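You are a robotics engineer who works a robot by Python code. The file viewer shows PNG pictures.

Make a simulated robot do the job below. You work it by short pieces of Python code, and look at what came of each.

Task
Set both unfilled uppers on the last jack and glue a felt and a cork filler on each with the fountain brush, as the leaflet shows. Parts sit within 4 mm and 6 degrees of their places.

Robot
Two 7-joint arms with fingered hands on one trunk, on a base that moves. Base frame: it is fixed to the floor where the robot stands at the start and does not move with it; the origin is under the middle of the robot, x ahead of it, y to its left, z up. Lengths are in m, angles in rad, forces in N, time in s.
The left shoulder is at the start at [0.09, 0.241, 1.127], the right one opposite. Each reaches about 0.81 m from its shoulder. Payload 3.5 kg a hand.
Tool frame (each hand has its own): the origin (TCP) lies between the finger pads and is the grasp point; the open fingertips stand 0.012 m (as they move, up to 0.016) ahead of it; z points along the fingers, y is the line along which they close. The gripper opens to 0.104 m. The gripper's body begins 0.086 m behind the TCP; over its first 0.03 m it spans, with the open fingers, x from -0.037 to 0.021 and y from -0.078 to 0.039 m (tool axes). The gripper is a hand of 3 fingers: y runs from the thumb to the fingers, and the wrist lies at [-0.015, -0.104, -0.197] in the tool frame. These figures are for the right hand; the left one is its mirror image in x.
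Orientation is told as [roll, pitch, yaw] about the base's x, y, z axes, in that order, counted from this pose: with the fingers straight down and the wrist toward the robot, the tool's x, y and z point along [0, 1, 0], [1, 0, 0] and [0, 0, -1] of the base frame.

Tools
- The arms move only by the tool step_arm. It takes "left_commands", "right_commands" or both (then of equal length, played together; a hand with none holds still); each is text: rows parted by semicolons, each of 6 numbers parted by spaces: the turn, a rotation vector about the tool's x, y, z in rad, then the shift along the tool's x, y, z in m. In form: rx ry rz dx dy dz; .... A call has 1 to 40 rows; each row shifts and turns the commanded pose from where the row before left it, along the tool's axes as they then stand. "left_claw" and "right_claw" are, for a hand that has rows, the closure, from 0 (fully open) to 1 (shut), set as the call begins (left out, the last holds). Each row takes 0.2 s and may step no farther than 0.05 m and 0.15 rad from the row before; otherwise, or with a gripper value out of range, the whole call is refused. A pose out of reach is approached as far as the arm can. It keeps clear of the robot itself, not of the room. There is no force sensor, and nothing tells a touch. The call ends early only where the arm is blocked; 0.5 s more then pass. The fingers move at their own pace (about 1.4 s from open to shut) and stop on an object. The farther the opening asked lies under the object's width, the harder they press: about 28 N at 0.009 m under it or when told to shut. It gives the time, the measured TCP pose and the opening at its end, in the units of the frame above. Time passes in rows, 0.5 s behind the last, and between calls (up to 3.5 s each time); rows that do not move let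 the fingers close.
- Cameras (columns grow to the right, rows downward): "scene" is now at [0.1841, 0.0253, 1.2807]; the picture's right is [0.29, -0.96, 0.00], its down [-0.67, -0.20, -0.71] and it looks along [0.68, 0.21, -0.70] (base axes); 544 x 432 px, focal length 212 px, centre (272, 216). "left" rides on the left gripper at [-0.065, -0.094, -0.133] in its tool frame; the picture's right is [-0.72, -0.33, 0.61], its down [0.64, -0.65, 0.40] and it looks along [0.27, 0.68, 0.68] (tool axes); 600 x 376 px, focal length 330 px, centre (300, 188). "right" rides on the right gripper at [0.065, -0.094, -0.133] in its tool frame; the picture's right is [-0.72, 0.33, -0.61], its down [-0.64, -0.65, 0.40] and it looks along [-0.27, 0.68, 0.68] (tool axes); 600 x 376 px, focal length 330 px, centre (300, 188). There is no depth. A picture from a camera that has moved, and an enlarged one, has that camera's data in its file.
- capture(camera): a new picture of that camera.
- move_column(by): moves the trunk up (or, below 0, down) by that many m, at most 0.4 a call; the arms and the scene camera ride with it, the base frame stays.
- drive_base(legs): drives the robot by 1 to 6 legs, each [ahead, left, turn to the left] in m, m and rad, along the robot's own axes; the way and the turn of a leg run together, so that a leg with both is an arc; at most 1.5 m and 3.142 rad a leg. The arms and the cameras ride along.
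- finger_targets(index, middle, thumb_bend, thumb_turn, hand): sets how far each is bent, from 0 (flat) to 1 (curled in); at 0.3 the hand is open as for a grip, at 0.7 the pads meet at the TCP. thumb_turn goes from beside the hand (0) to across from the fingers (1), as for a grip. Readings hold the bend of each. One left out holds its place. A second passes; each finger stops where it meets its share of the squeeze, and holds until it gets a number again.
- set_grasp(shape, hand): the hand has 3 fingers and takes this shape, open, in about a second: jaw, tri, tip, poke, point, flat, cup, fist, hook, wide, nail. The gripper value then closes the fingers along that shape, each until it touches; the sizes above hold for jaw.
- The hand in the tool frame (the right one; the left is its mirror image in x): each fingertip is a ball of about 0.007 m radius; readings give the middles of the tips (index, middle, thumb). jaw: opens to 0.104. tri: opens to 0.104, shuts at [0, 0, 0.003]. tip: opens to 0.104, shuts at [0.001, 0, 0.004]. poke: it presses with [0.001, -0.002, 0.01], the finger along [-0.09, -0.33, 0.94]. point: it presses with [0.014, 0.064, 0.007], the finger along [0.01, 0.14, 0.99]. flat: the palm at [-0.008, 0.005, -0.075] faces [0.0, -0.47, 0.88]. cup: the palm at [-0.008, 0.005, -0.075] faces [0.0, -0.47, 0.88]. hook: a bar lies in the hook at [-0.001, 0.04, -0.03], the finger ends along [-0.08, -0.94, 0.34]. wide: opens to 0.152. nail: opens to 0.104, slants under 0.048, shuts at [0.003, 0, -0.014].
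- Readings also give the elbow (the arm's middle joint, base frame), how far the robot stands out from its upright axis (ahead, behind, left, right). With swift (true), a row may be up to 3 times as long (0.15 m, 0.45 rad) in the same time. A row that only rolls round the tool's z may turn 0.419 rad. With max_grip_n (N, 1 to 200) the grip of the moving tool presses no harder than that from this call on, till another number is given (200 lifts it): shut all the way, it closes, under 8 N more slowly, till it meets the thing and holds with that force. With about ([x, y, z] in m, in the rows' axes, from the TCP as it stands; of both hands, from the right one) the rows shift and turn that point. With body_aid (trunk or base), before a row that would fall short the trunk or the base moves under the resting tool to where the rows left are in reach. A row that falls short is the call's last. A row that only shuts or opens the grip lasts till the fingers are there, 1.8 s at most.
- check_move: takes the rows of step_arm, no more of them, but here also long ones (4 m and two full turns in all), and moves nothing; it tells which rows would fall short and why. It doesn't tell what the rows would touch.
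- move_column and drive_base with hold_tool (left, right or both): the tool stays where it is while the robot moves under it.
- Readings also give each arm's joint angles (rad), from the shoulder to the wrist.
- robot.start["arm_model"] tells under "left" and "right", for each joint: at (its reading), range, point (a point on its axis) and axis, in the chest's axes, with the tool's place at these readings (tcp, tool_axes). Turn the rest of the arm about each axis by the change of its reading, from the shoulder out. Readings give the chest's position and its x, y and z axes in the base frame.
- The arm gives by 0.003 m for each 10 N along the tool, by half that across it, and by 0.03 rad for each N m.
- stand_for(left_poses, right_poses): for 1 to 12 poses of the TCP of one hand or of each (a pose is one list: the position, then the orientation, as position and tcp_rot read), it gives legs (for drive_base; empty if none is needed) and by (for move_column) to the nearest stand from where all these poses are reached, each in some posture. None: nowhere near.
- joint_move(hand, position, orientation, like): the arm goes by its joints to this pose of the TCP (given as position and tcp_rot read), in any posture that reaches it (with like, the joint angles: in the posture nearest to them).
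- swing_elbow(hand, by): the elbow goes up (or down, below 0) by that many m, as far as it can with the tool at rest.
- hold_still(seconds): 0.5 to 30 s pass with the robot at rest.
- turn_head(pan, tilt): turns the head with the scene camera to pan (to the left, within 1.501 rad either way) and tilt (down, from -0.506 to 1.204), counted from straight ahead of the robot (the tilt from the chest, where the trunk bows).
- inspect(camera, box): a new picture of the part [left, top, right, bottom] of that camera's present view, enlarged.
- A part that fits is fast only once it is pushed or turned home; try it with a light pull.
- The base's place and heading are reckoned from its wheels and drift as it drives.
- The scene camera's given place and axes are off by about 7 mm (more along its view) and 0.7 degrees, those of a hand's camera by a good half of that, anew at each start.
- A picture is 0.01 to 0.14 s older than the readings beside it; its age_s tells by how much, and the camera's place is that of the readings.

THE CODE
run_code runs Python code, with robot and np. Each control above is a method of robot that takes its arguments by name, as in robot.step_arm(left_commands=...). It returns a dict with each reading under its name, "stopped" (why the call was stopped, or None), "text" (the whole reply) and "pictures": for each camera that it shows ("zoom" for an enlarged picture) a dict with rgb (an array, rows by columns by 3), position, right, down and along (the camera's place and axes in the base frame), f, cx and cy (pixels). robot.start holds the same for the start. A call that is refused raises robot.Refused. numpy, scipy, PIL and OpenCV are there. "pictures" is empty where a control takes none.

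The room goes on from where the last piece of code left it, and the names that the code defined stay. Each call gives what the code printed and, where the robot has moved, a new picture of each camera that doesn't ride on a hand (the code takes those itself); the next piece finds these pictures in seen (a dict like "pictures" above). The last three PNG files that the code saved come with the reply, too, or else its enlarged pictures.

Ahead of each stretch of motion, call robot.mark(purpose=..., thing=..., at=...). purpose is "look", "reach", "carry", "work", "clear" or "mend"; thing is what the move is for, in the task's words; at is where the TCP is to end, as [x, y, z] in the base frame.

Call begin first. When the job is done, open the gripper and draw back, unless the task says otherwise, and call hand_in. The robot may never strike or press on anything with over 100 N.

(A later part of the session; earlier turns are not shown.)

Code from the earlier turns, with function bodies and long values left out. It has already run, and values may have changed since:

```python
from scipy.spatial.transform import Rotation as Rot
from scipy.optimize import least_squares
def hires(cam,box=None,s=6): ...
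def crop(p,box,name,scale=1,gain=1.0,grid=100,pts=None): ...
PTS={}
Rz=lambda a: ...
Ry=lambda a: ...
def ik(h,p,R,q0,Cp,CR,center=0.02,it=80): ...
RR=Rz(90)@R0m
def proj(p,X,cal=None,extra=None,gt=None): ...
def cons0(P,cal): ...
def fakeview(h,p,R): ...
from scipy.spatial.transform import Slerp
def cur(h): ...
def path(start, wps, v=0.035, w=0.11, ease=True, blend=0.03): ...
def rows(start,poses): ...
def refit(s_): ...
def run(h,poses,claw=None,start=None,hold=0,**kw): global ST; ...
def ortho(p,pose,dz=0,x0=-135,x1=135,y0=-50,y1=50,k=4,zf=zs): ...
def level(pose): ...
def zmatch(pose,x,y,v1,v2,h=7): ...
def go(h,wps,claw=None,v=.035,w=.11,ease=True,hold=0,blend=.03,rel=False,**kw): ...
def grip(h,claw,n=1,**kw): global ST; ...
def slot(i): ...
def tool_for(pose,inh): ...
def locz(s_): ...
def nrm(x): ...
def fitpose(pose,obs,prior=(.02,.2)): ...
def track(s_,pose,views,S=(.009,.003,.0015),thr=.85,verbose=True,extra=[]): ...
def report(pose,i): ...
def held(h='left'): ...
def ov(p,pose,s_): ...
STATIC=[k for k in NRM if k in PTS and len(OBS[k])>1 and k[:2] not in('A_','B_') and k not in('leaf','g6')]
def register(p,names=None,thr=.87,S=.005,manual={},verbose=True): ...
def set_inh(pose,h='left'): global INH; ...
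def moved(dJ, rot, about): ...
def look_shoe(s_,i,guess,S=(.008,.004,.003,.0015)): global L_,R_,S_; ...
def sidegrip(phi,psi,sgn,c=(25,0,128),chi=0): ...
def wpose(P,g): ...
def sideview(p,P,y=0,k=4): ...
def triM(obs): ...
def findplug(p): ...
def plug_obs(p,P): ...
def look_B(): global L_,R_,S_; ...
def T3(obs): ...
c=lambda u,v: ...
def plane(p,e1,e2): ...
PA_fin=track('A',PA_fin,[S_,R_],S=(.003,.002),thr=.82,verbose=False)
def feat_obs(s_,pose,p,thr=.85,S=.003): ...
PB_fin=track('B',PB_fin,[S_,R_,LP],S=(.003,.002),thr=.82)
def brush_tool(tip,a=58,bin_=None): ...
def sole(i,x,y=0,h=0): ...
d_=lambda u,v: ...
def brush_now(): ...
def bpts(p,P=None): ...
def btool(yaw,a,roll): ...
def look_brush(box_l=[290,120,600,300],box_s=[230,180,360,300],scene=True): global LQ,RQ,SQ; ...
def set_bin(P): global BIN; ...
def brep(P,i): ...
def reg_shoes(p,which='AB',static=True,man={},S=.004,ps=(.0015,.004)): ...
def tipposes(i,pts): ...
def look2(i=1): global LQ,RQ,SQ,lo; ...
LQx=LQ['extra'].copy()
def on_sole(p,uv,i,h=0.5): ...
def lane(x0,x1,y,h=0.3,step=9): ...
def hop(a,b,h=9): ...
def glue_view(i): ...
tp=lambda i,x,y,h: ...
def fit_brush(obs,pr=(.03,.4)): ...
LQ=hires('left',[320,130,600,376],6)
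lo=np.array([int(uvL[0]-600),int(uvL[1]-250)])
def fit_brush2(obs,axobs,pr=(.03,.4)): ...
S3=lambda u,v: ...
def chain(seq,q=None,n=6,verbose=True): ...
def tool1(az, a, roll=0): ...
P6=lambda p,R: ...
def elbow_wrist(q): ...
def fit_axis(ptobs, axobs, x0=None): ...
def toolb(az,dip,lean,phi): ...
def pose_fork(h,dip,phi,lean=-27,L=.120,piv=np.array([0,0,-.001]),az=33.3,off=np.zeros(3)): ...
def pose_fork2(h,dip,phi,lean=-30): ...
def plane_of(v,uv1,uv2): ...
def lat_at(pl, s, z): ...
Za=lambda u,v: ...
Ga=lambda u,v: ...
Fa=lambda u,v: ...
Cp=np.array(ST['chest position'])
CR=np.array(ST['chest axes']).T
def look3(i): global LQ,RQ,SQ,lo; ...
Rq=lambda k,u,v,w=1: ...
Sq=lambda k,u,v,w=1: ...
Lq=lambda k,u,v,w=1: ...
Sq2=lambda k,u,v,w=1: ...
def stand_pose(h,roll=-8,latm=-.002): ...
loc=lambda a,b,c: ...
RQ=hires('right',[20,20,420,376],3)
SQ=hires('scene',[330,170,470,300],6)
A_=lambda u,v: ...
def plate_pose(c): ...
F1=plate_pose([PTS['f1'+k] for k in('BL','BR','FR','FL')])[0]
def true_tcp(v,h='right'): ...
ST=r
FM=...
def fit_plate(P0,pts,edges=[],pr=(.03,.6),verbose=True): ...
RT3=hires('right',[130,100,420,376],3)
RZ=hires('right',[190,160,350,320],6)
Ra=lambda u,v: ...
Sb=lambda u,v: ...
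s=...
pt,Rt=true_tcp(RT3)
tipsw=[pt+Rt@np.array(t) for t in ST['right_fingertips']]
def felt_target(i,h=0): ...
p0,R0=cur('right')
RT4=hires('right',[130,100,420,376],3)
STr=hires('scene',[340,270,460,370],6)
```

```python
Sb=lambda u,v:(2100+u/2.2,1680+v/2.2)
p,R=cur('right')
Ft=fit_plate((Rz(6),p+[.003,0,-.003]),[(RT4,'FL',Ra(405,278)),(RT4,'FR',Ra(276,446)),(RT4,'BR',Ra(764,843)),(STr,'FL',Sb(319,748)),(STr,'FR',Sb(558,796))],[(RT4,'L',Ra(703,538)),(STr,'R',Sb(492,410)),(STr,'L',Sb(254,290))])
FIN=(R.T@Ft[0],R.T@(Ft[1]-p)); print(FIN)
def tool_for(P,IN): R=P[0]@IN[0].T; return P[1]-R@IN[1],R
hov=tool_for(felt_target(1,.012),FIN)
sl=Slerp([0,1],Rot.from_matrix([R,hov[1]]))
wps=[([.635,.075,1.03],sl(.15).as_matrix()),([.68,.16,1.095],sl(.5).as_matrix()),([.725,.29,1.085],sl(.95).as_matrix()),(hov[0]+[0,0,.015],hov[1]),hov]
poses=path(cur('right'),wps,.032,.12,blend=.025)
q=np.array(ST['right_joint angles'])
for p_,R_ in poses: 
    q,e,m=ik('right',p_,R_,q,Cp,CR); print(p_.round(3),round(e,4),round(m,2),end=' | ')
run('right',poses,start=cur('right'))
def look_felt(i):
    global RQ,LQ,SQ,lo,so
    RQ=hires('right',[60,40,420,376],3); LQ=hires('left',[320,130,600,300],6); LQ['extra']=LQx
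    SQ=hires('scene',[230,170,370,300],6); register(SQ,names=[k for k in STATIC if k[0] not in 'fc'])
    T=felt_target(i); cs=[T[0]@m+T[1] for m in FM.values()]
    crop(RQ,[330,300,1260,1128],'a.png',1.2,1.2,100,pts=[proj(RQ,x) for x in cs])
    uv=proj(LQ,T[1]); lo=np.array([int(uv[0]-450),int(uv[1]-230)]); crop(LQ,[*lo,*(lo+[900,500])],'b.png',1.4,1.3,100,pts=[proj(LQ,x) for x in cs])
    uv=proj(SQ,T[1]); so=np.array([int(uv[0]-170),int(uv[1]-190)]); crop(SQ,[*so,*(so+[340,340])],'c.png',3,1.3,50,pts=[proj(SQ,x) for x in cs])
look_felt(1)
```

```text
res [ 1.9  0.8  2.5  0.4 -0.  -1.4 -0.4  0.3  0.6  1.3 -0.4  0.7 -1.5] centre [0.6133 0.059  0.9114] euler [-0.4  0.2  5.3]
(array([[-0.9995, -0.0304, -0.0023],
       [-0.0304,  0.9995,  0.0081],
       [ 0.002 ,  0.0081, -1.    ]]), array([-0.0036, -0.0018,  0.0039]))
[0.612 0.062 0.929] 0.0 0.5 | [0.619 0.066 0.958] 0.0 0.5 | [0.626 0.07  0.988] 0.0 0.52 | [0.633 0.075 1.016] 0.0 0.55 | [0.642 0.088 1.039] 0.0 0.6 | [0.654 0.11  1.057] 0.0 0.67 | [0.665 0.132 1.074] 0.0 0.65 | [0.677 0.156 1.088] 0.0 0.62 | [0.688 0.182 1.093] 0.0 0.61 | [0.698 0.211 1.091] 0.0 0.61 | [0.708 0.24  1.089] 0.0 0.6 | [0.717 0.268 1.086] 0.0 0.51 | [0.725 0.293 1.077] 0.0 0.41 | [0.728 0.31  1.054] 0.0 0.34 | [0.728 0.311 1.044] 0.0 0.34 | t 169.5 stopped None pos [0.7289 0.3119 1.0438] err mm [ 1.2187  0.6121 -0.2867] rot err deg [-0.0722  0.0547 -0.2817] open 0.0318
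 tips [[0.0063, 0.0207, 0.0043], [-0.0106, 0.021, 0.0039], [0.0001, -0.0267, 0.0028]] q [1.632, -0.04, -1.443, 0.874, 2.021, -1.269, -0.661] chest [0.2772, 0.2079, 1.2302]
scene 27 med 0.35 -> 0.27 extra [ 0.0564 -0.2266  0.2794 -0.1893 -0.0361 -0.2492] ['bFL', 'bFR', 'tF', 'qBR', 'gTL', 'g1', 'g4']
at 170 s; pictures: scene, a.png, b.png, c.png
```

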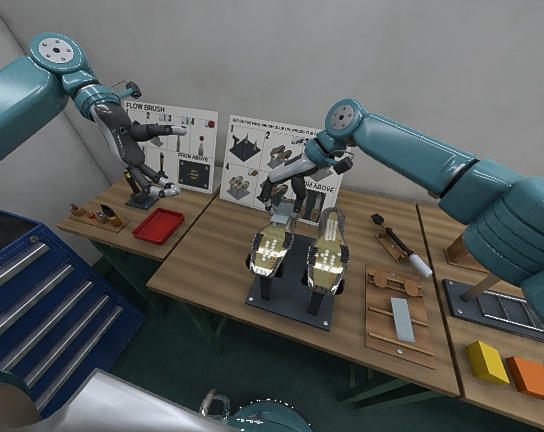

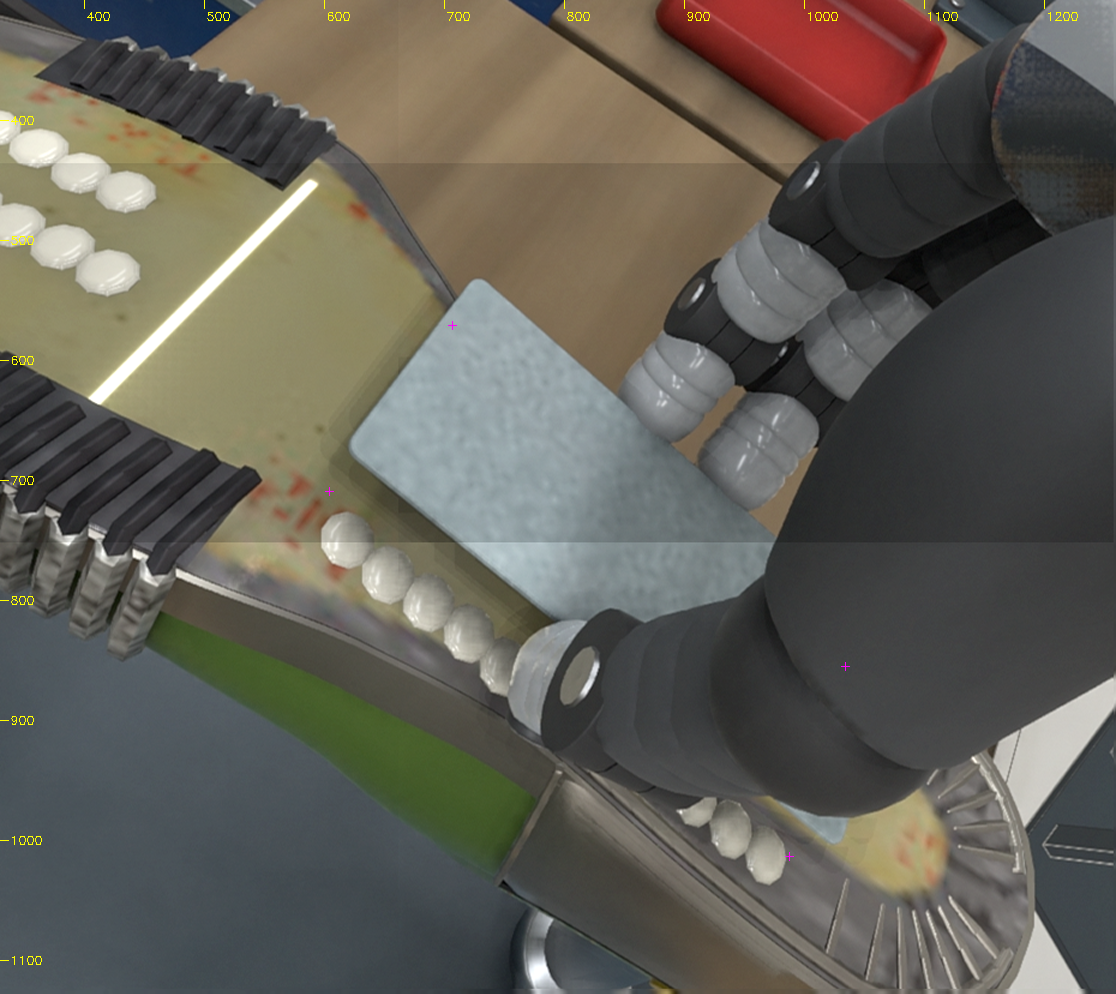

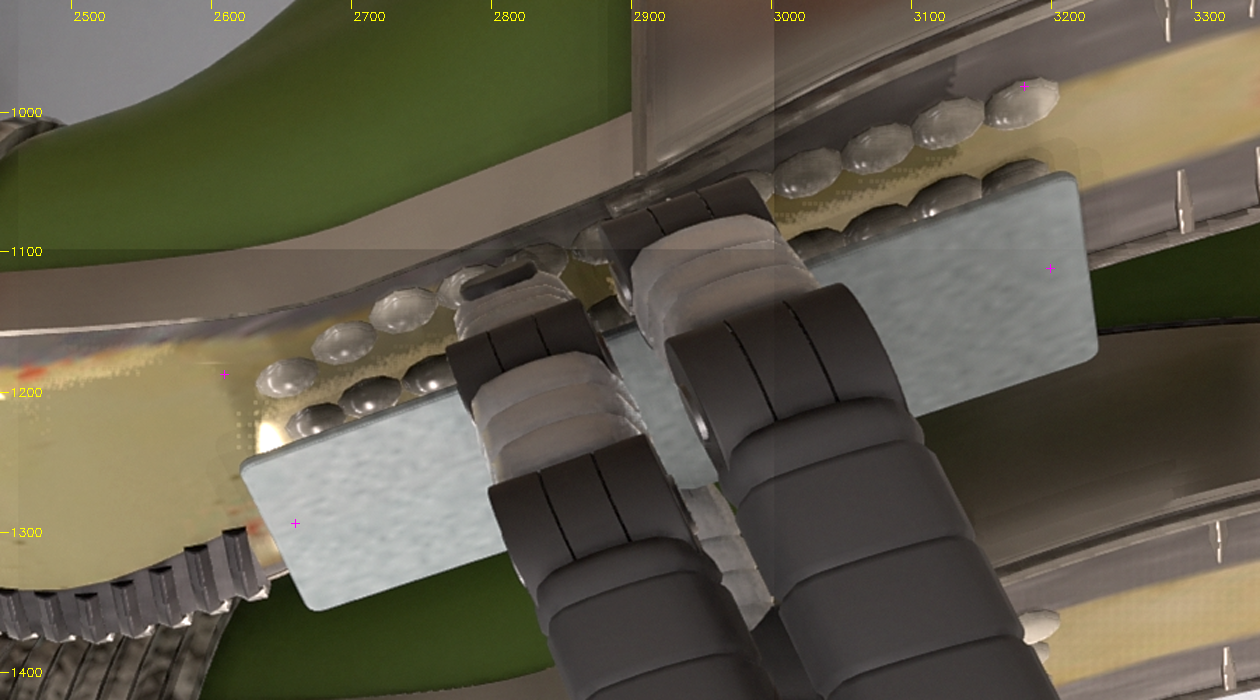

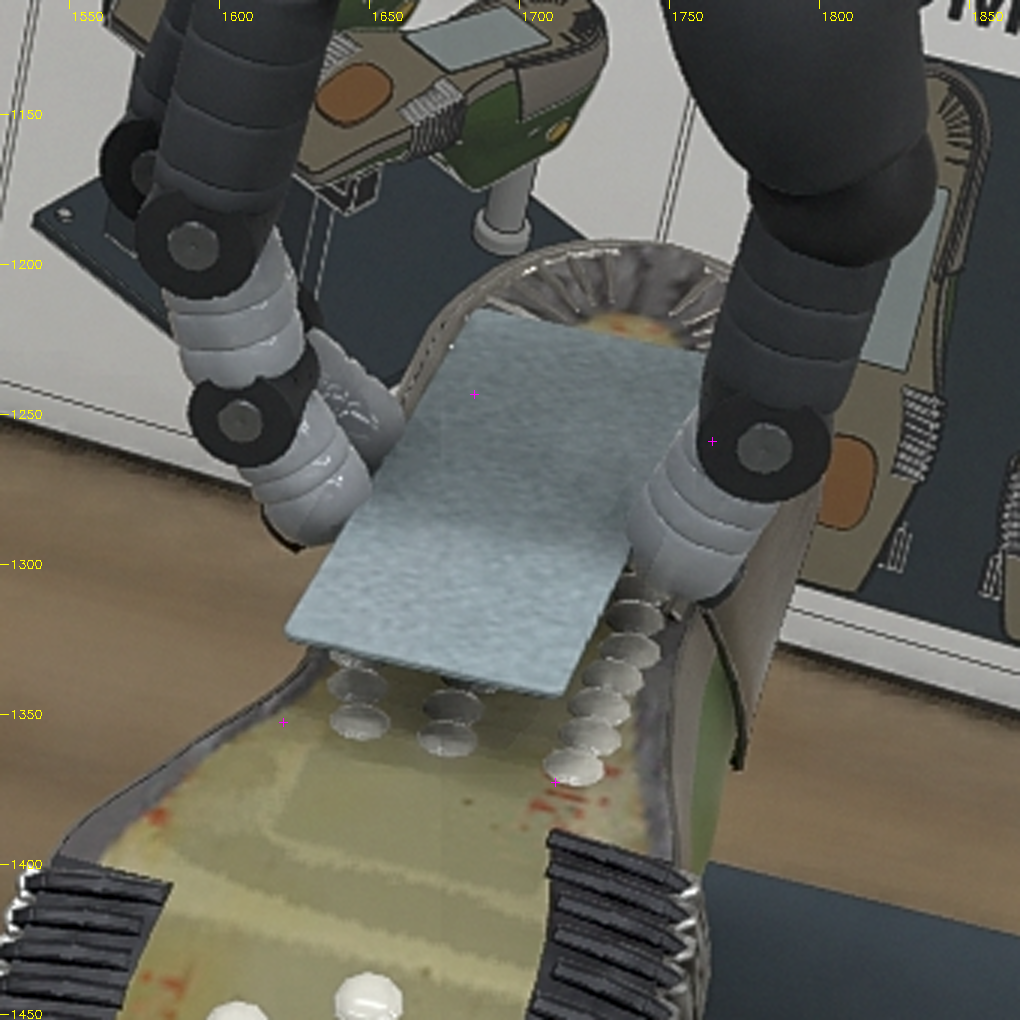

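```python
STATIC=[k for k in STATIC if k[:2]!='f1']
reg_shoes(LQ,'AB',static=True); reg_shoes(SQ,'AB',static=True); reg_shoes(RQ,'B',static=True,S=.006,ps=(.003,.004))
Rq=lambda u,v:(330+u/1.2,300+v/1.2); Lq=lambda u,v:lo+np.array([u,v])/1.4; Sq=lambda u,v:so+np.array([u,v])/3
def rel(P,T,i):
    Ps=PA_fin if i<0 else PB_fin
    print('off in shoe axes mm',(Ps[0].T@(P[1]-T[1])*1000).round(1),'in plate axes',(T[0].T@(P[1]-T[1])*1000).round(1),'rot deg',np.degrees(Rot.from_matrix(T[0].T@P[0]).as_rotvec()).round(1))
p,R=cur('right'); P0=(R@FIN[0],p+R@FIN[1])
ptsLS=[(LQ,'FL',Lq(243,465)),(LQ,'FR',Lq(312,609)),(LQ,'BR',Lq(1097,355)),(LQ,'BL',Lq(1074,177)),(SQ,'FL',Sq(287,630)),(SQ,'FR',Sq(559,690)),(SQ,'BL',Sq(477,310))]
Ft=fit_plate(P0,ptsLS); rel(Ft,felt_target(1),1)
Ft=fit_plate(P0,ptsLS+[(RQ,'FL',Rq(478,279)),(RQ,'FR',Rq(350,446)),(RQ,'BR',Rq(836,843))]); rel(Ft,felt_target(1),1)
FIN=(R.T@Ft[0],R.T@(Ft[1]-p)); print(FIN)
for t in ST['right_fingertips']: print((Ft[0].T@(p+R@np.array(t)-Ft[1])*1000).round(1))
```

```text
left 22 med 2.91 -> 1.59 extra [-0.361   1.0406 -0.3301  0.7679  1.4513  1.2702] {'JA_rT2': 1.0, 'JA_lT1': 0.3, 'JA_lT2': 1.3, 'JA_t0': 3.8, 'JA_t1': 2.5, 'JA_t6': 3.9, 'JA_t8': 4.1, 'JA_t9': 0.5, 'JA_t13': 1.5, 'JB_lT1': 0.6, 'JB_lT2': 0.0, 'JB_t0': 0.8, 'JB_t1': 0.9, 'JB_t5': 2.2, 'JB_t6': 1.7, 'JB_t7': 2.9, 'JB_t8': 4.4, 'JB_t9': 1.0, 'JB_t13': 1.3, 'JB_t14': 2.7}
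scene 52 med 0.58 -> 0.62 extra [-0.2432  0.2933  0.3457  0.4442  0.4019 -0.2932] {'JA_rT1': 0.2, 'JA_rT2': 1.2, 'JA_lT1': 0.6, 'JA_t3': 1.3, 'JA_t4': 0.7, 'JA_t6': 3.9, 'JA_t7': 2.7, 'JA_t8': 0.9, 'JA_t10': 0.4, 'JA_t12': 0.4, 'JA_t13': 0.6, 'JB_rT1': 1.1, 'JB_rT2': 0.3, 'JB_lT1': 0.7, 'JB_t3': 0.5, 'JB_t5': 1.4, 'JB_t6': 3.8, 'JB_t7': 3.1, 'JB_t8': 1.1}
right 19 med 4.25 -> 0.63 extra [ 1.7515 -0.544   1.0749 -1.7677 -2.4211 -0.5985] {'JB_rT1': 1.9, 'JB_rT2': 1.7, 'JB_lT1': 0.3, 'JB_lT2': 1.1, 'JB_t0': 2.5, 'JB_t1': 2.5, 'JB_t3': 0.9, 'JB_t5': 1.1, 'JB_t6': 0.5, 'JB_t7': 2.2, 'JB_t8': 0.4, 'JB_t10': 0.6, 'JB_t11': 0.6, 'JB_t12': 0.3, 'JB_t14': 1.3}
res [ 0.8  0.   1.4  0.2 -0.4  0.3 -0.2  0.1 -1.1  0.2  0.   0.7 -0.2 -0. ] centre [0.7321 0.31   1.0414] euler [-0.7 13.3 -1.2]
off in shoe axes mm [ 1.8  0.5 13.9] in plate axes [-1.6  0.5 14. ] rot deg [ 0.6 -0.1  0. ]
res [ 0.5  0.1  1.   0.1 -1.   0.4 -0.6  0.3 -1.1  0.5  0.   1.1  0.   0.3  1.1 -0.1  0.6  1.   0.5 -0.2] centre [0.732  0.3099 1.0413] euler [-0.6 13.3 -1.2]
off in shoe axes mm [ 1.6  0.4 13.9] in plate axes [-1.7  0.4 13.9] rot deg [ 0.8 -0.1 -0. ]
(array([[-0.9997, -0.0258,  0.0009],
       [-0.0258,  0.9997, -0.0054],
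       [-0.0008, -0.0055, -1.    ]]), array([-0.0035, -0.002 ,  0.0017]))
[-10.4  22.4  -2.7]
[ 6.5 23.2 -2.3]
[ -3.  -24.8  -0.9]
at 170 s; pictures: none, as the robot has not moved
```

```python
pt,Rt=true_tcp(RQ); print((pt-p)*1000,[(Ft[0].T@(pt+Rt@np.array(t)-Ft[1])*1000).round(1) for t in ST['right_fingertips']])
T=felt_target(1,.0062); T=(T[0],T[1]+[-.0004,0,0])
go('right',[tool_for(T,FIN)],v=.005)
look_felt(1)
```

```text
[ 1.1095  1.2969 -0.0353] [array([-9.4, 23.7, -2.5]), array([ 7.5, 24.5, -2.2]), array([ -1.9, -23.5,  -0.6])]
t 170.5 stopped None pos [0.7269 0.3123 1.0356] err mm [-0.0248  0.9227 -0.5115] rot err deg [ 0.3437 -0.2379 -0.1992] open 0.0318
 tips [[0.0063, 0.0207, 0.0043], [-0.0106, 0.021, 0.0039], [0.0001, -0.0267, 0.0028]] q [1.621, -0.033, -1.45, 0.894, 2.007, -1.257, -0.654] chest [0.2773, 0.2081, 1.2302]
scene 29 med 0.37 -> 0.38 extra [ 0.0807 -0.1364  0.4362  0.0554 -0.1391 -0.3176] ['bFL', 'bFR', 'tF', 'qBR', 'gTL', 'g1', 'g2', 'g3', 'g4']
at 171 s; pictures: scene, a.png, b.png, c.png
```

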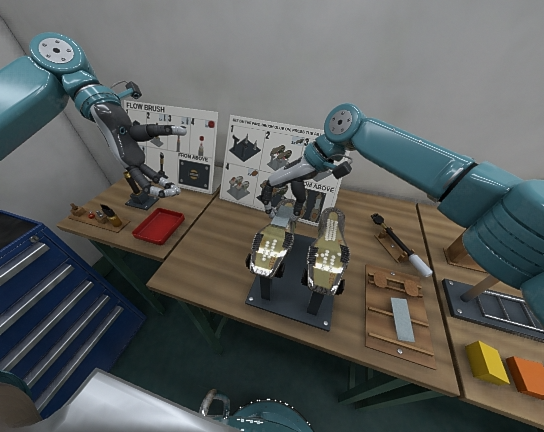

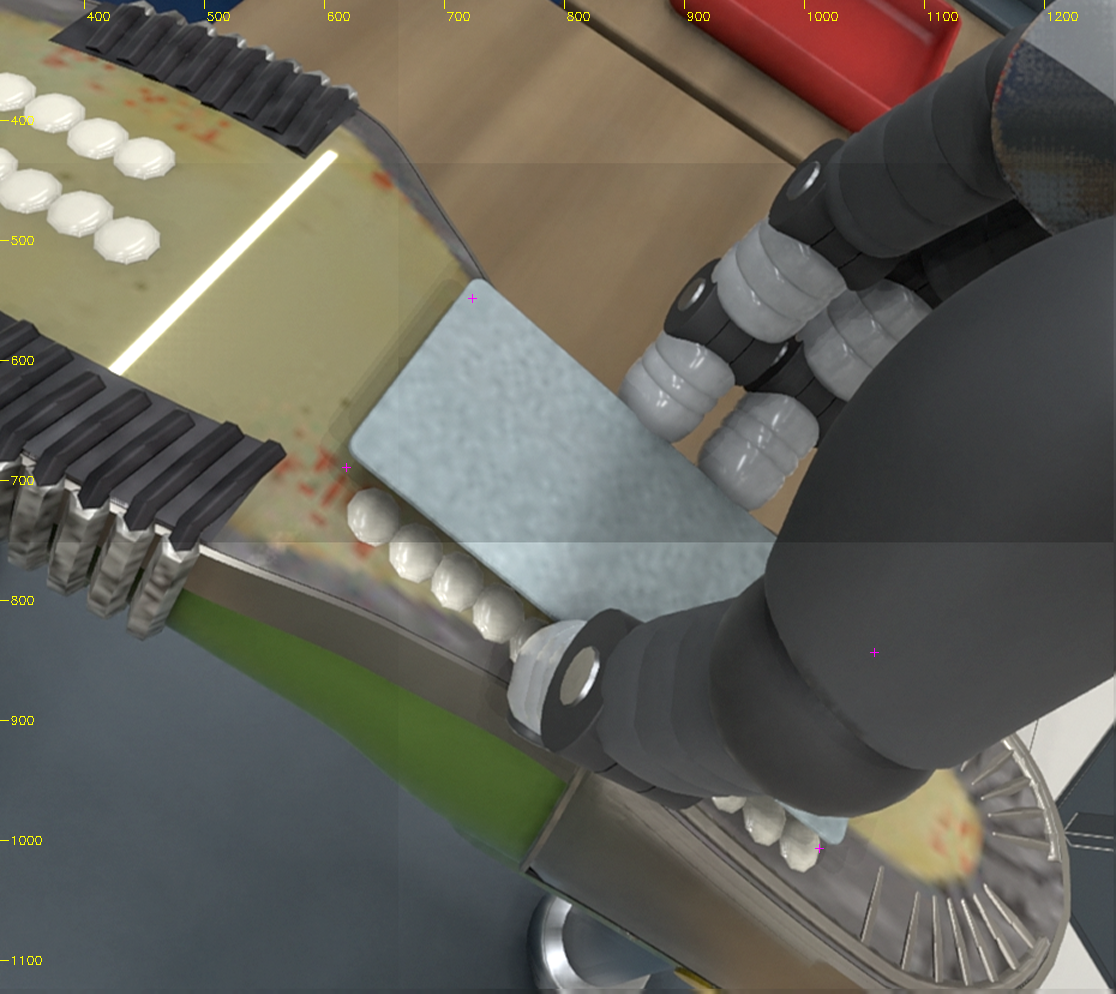

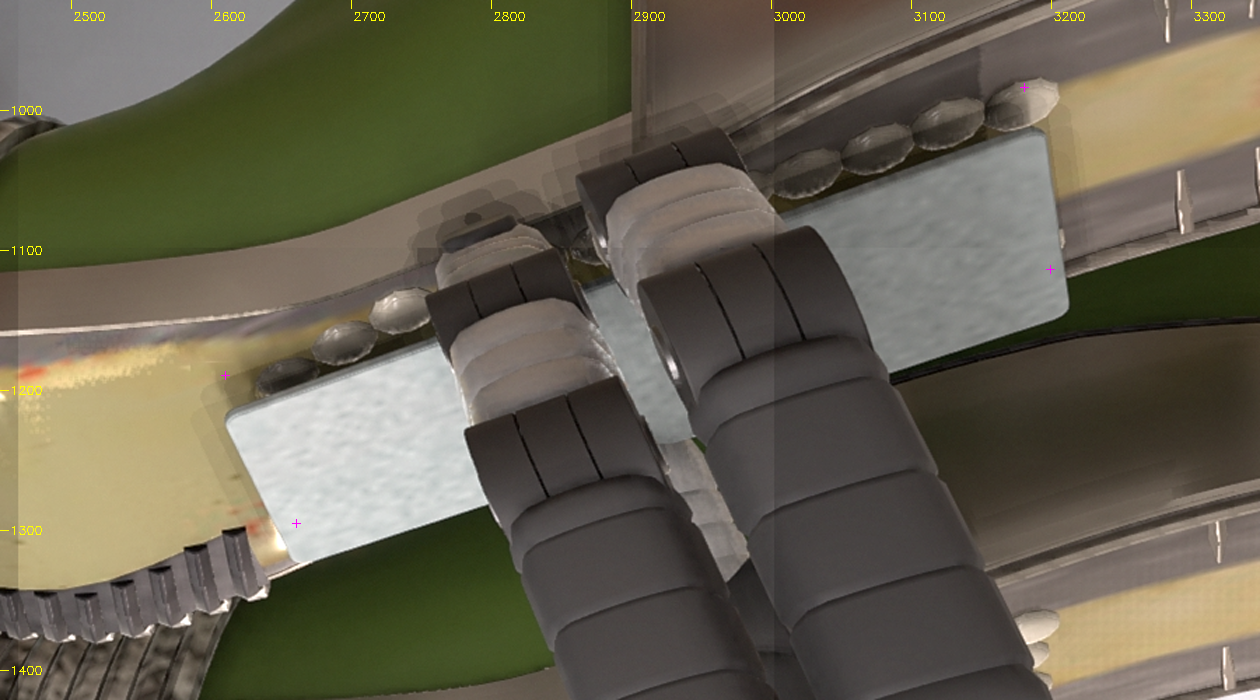

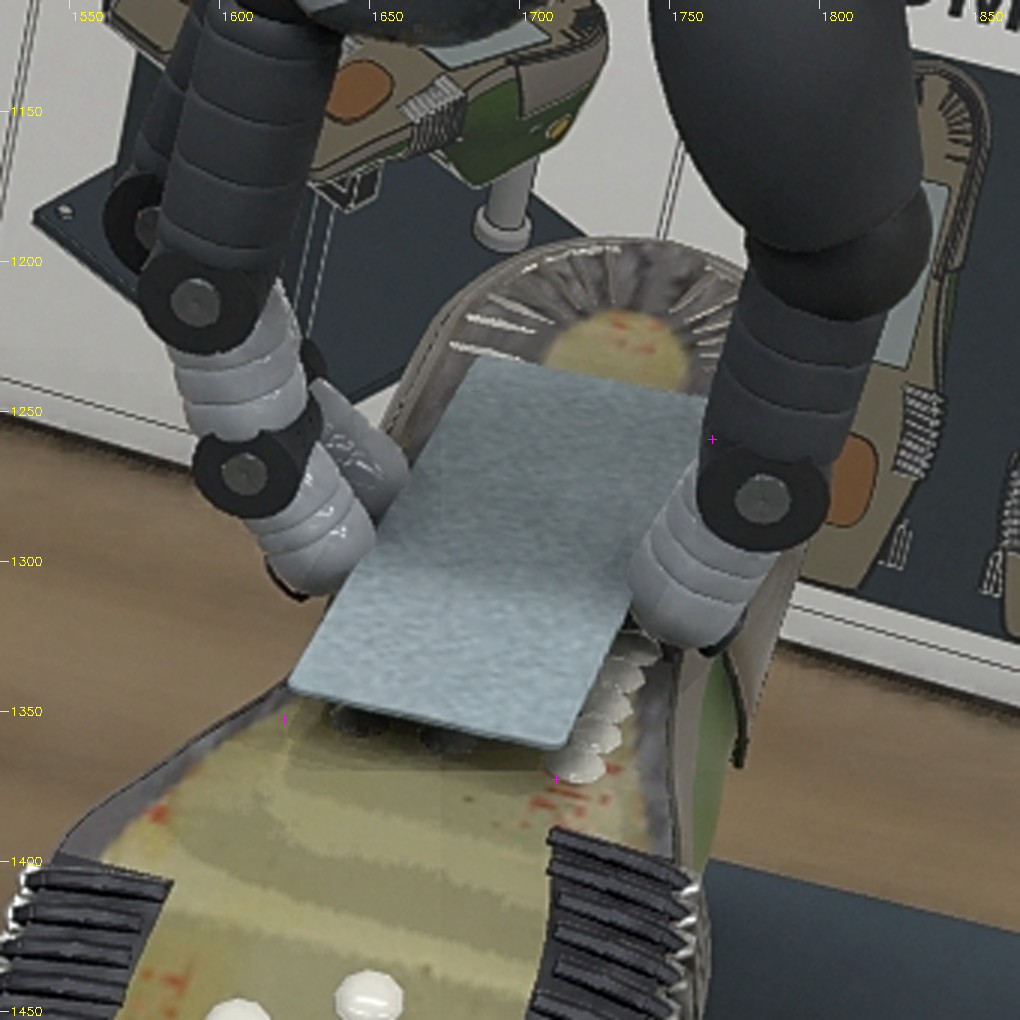

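```python
import io, contextlib
def regq(*a,**k):
    with contextlib.redirect_stdout(io.StringIO()) as b: reg_shoes(*a,**k)
    print(b.getvalue().split('{')[0])
regq(LQ,'AB'); regq(SQ,'AB'); regq(RQ,'B',S=.006,ps=(.003,.004))
p,R=cur('right'); P0=(R@FIN[0],p+R@FIN[1])
ptsLS=[(LQ,'FL',Lq(227,416)),(LQ,'FR',Lq(297,561)),(LQ,'BR',Lq(1068,312)),(LQ,'BL',Lq(1043,132)),(SQ,'FL',Sq(290,682)),(SQ,'FR',Sq(563,743)),(SQ,'BL',Sq(479,355))]
Ft=fit_plate(P0,ptsLS+[(RQ,'FL',Rq(478,279)),(RQ,'FR',Rq(350,446)),(RQ,'BR',Rq(836,843))]); rel(Ft,felt_target(1),1)
```

```text
left 21 med 3.2 -> 1.63 extra [-0.2299  1.2163 -0.2722  0.8798  1.445   0.6525] 
scene 54 med 0.78 -> 0.65 extra [-0.2219  0.3503  0.5078  0.6537  0.2707 -0.2307] 
right 18 med 1.58 -> 0.78 extra [ 1.069  -0.6186 -0.3276 -2.4997 -3.2834 -0.3713] 
res [ 0.7  0.2  0.8  0.3 -1.   0.1 -0.6  0.5 -0.7  0.7 -0.5  1.   0.3  0.3  1.1  0.   0.6  1.3  0.7 -0.4] centre [0.7305 0.3089 1.0335] euler [-0.8 13.  -1.3]
off in shoe axes mm [ 0.2 -0.4  6.1] in plate axes [-1.3 -0.4  5.9] rot deg [ 0.5 -0.4 -0.1]
at 171 s; pictures: none, as the robot has not moved
```

```python
grip('right',.56)
p0,R0=cur('right'); n_=felt_target(1)[0][:,2]
robot.mark(purpose='work',thing='press the first felt filler down',at=(felt_target(1)[1]+n_*.011).tolist())
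go('right',[(p0+n_*.016,R0)],v=.01)
look_felt(1)
```

```text
t 171.7 None pos [0.7268, 0.3124, 1.0357] [0.231, 0.016, 1.578] open 0.0434 tips [[0.0058, 0.0286, 0.0043], [-0.0112, 0.0297, 0.0039], [0.0006, -0.0307, 0.0033]] [0.53, 0.52, 0.53, 1.0]
t 172.8 stopped None pos [0.7299 0.3118 1.0518] err mm [-0.6111 -0.8945  0.5391] rot err deg [-0.1739  0.2852 -0.005 ] open 0.044
 tips [[0.0058, 0.0286, 0.0043], [-0.0112, 0.0297, 0.0039], [0.0006, -0.0307, 0.0033]] q [1.658, -0.054, -1.461, 0.846, 2.049, -1.285, -0.667] chest [0.277, 0.2081, 1.2307]
scene 29 med 0.36 -> 0.27 extra [-0.0057 -0.2016  0.31   -0.2097  0.0986 -0.3591] ['bFL', 'bFR', 'tF', 'qBR', 'gTL', 'g1', 'g2', 'g4']
at 173 s; pictures: scene, a.png, b.png, c.png
```

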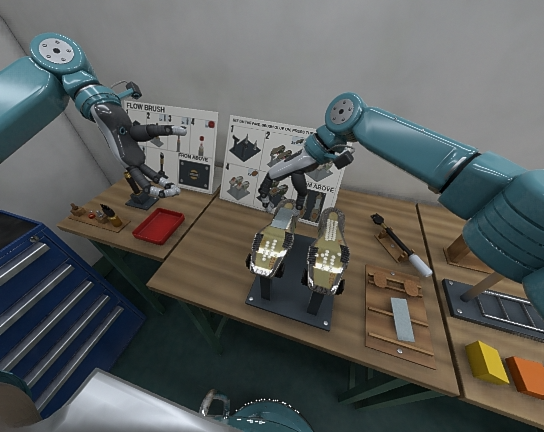

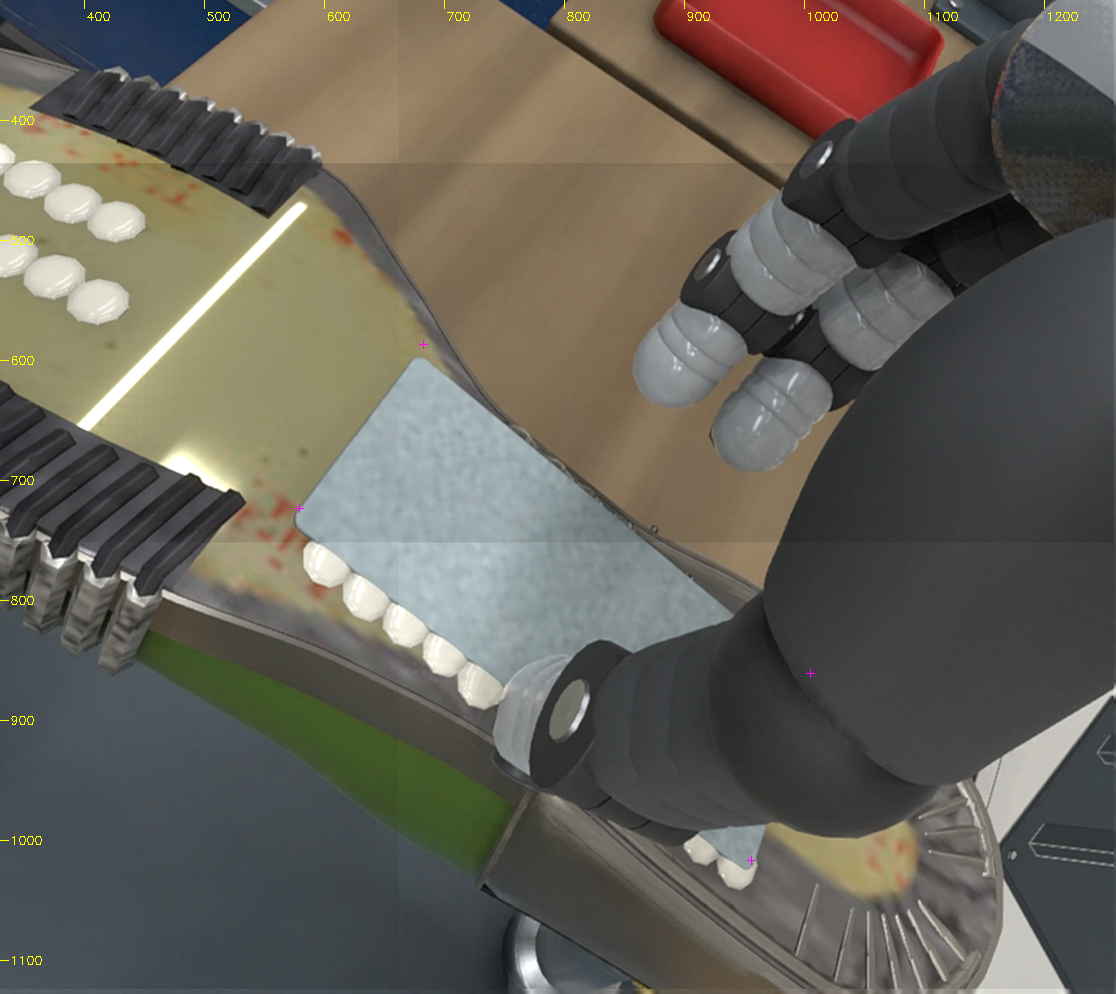

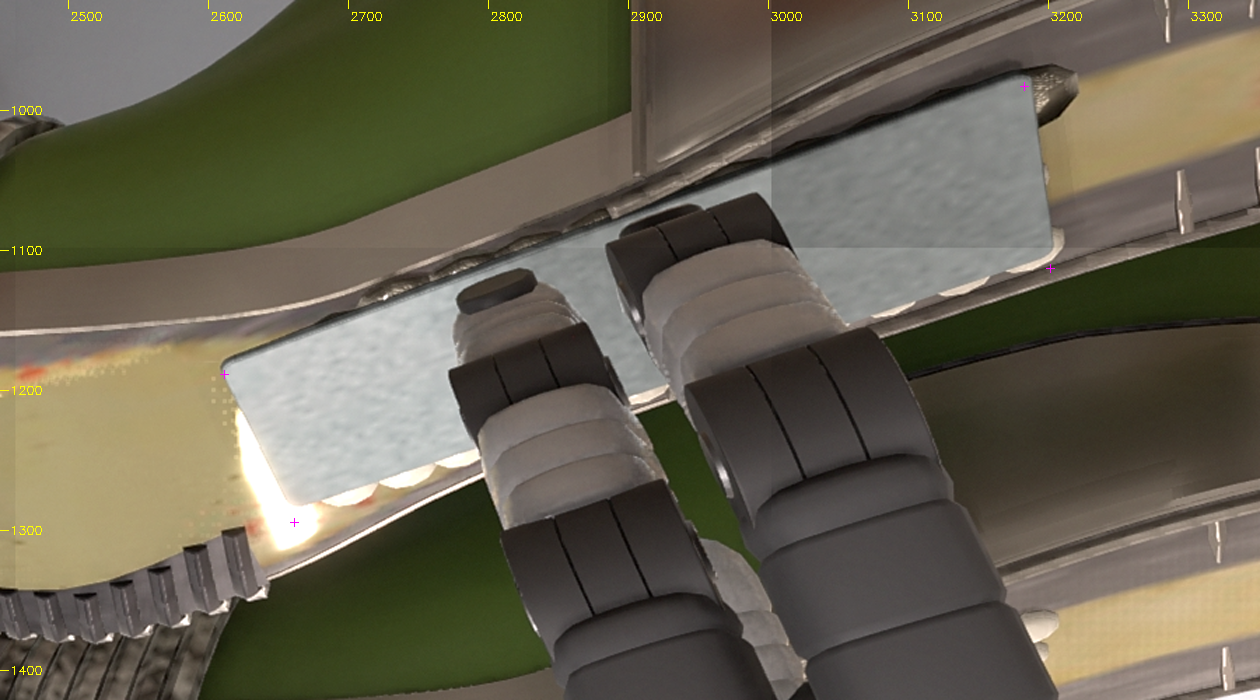

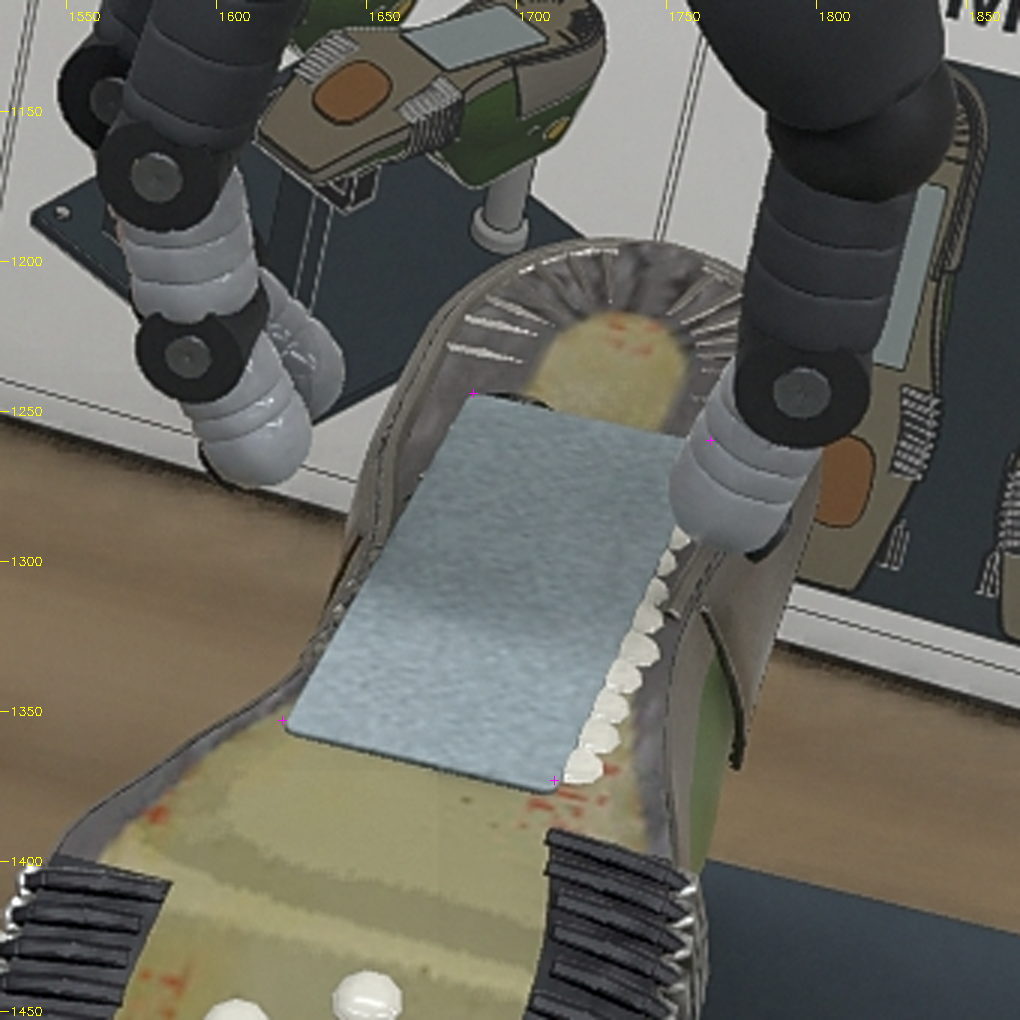

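```python
regq(LQ,'AB'); regq(SQ,'AB'); regq(RQ,'B',S=.006,ps=(.003,.004))
ptsLS=[(LQ,'FL',Lq(223,368)),(LQ,'FR',Lq(291,503)),(LQ,'BR',Lq(1051,250)),(LQ,'BL',Lq(1028,77)),(SQ,'FL',Sq(286,726)),(SQ,'FR',Sq(555,788)),(SQ,'BL',Sq(471,397))]
Ft=fit_plate(felt_target(1),ptsLS+[(RQ,'FL',Rq(418,357)),(RQ,'FR',Rq(295,519)),(RQ,'BR',Rq(751,867))]); rel(Ft,felt_target(1),1); F1p=Ft
pt,Rt=true_tcp(RQ); print((pt-cur('right')[0])*1000, (Ft[0].T@(pt-Ft[1])*1000).round(1))
Z=hires('left',[500,140,560,200],6); crop(Z,[3000,900,3330,1160],'a.png',3,1.5,50)
```

```text
left 23 med 2.97 -> 1.59 extra [-0.5382  1.0851 -0.4467  0.8288  1.722   1.2011] 
scene 53 med 0.6 -> 0.64 extra [-0.3162  0.4166  0.4473  0.5674  0.535  -0.3311] 
right 19 med 2.6 -> 0.75 extra [ 0.3261 -1.3325  0.6314 -2.4608 -2.4632 -0.4163] 
res [ 0.6 -0.8  1.3  1.1 -0.4  0.6 -0.7 -0.  -0.5  0.3 -0.1  1.2 -0.4 -0.8  1.1 -0.3  0.2  1.7 -0.6 -0.1] centre [0.7307 0.3095 1.0256] euler [ 0.5 12.9 -0.7]
off in shoe axes mm [ 0.2  0.4 -1.8] in plate axes [ 0.6  0.4 -1.7] rot deg [ 1.7 -0.5  0.5]
[-0.5012  0.9367  0.0434] [-7.1  3.4 25.2]
at 173 s; pictures: a.png
```

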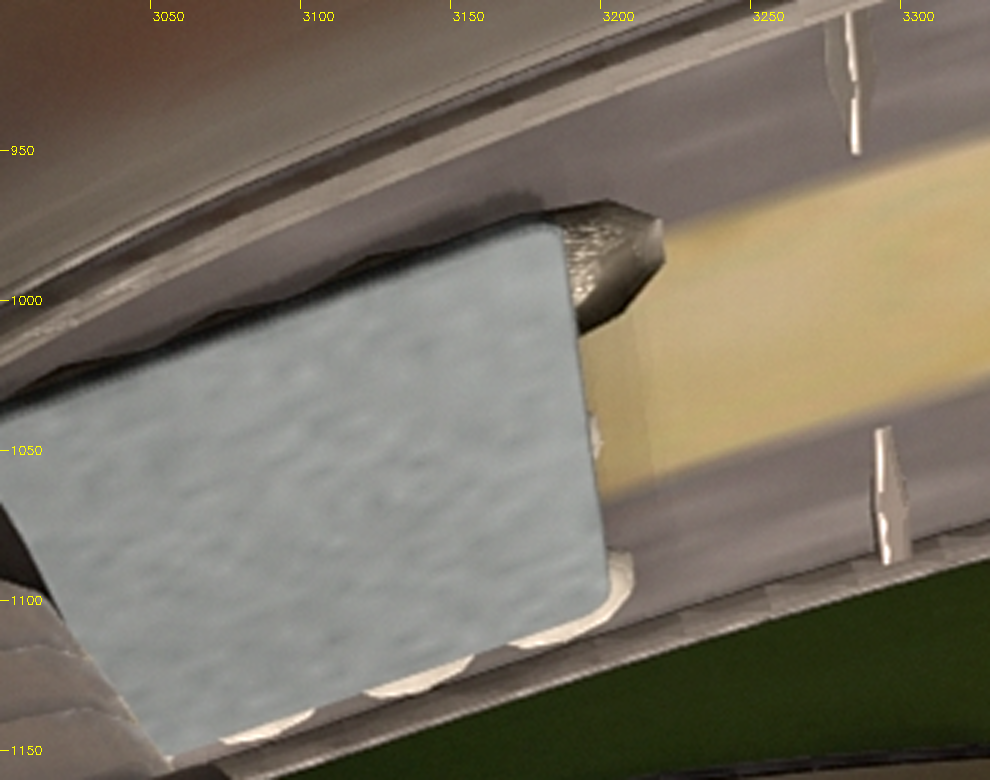

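```python
offT=pt-cur('right')[0]
Rp=F1p[0]@RR
def on_plate(P,x,h,off): return P[1]+P[0]@np.array([x-2,-1,h])/1000-off,P[0]@RR
poses=[on_plate(F1p,x,h,offT) for x,h in((-3,23),(-1,21),(0,18),(0,14),(0,10),(0,7),(0,4),(0,4),(0,4))]
run('right',poses,claw=1.0,start=cur('right'),max_grip_n=200)
look_felt(1)
regq(RQ,'B',S=.006,ps=(.003,.004)); pt,Rt=true_tcp(RQ); print('read',(F1p[0].T@(cur('right')[0]+offT-F1p[1])*1000).round(1),'camera',(F1p[0].T@(pt-F1p[1])*1000).round(1),ST['right_bend'])
```

```text
t 175.1 stopped None pos [0.7319 0.3054 1.0357] err mm [ 1.8023 -2.158   5.7592] rot err deg [-0.4285 -0.2108  0.1101] open 0.0
 tips [[0.0058, 0.0024, 0.003], [-0.0101, 0.0054, 0.0025], [0.0002, -0.01, 0.0041]] q [1.62, -0.003, -1.461, 0.92, 2.018, -1.229, -0.653] chest [0.2755, 0.2077, 1.2305]
scene 31 med 0.6 -> 0.65 extra [ 0.1397 -0.2476  0.3934 -0.1391 -0.1291 -0.1174] ['bFL', 'bFR', 'tF', 'qBR', 'gTL', 'g1', 'g2', 'g3', 'g4']
right 20 med 2.45 -> 0.86 extra [ 0.5382  0.2774  0.1251 -2.0143 -1.1029  1.3279] 
read [-1.5 -3.1 10. ] camera [-0.4 -4.3 10. ] [0.71, 0.71, 0.7, 1.0]
at 175 s; pictures: scene, a.png, b.png, c.png
```

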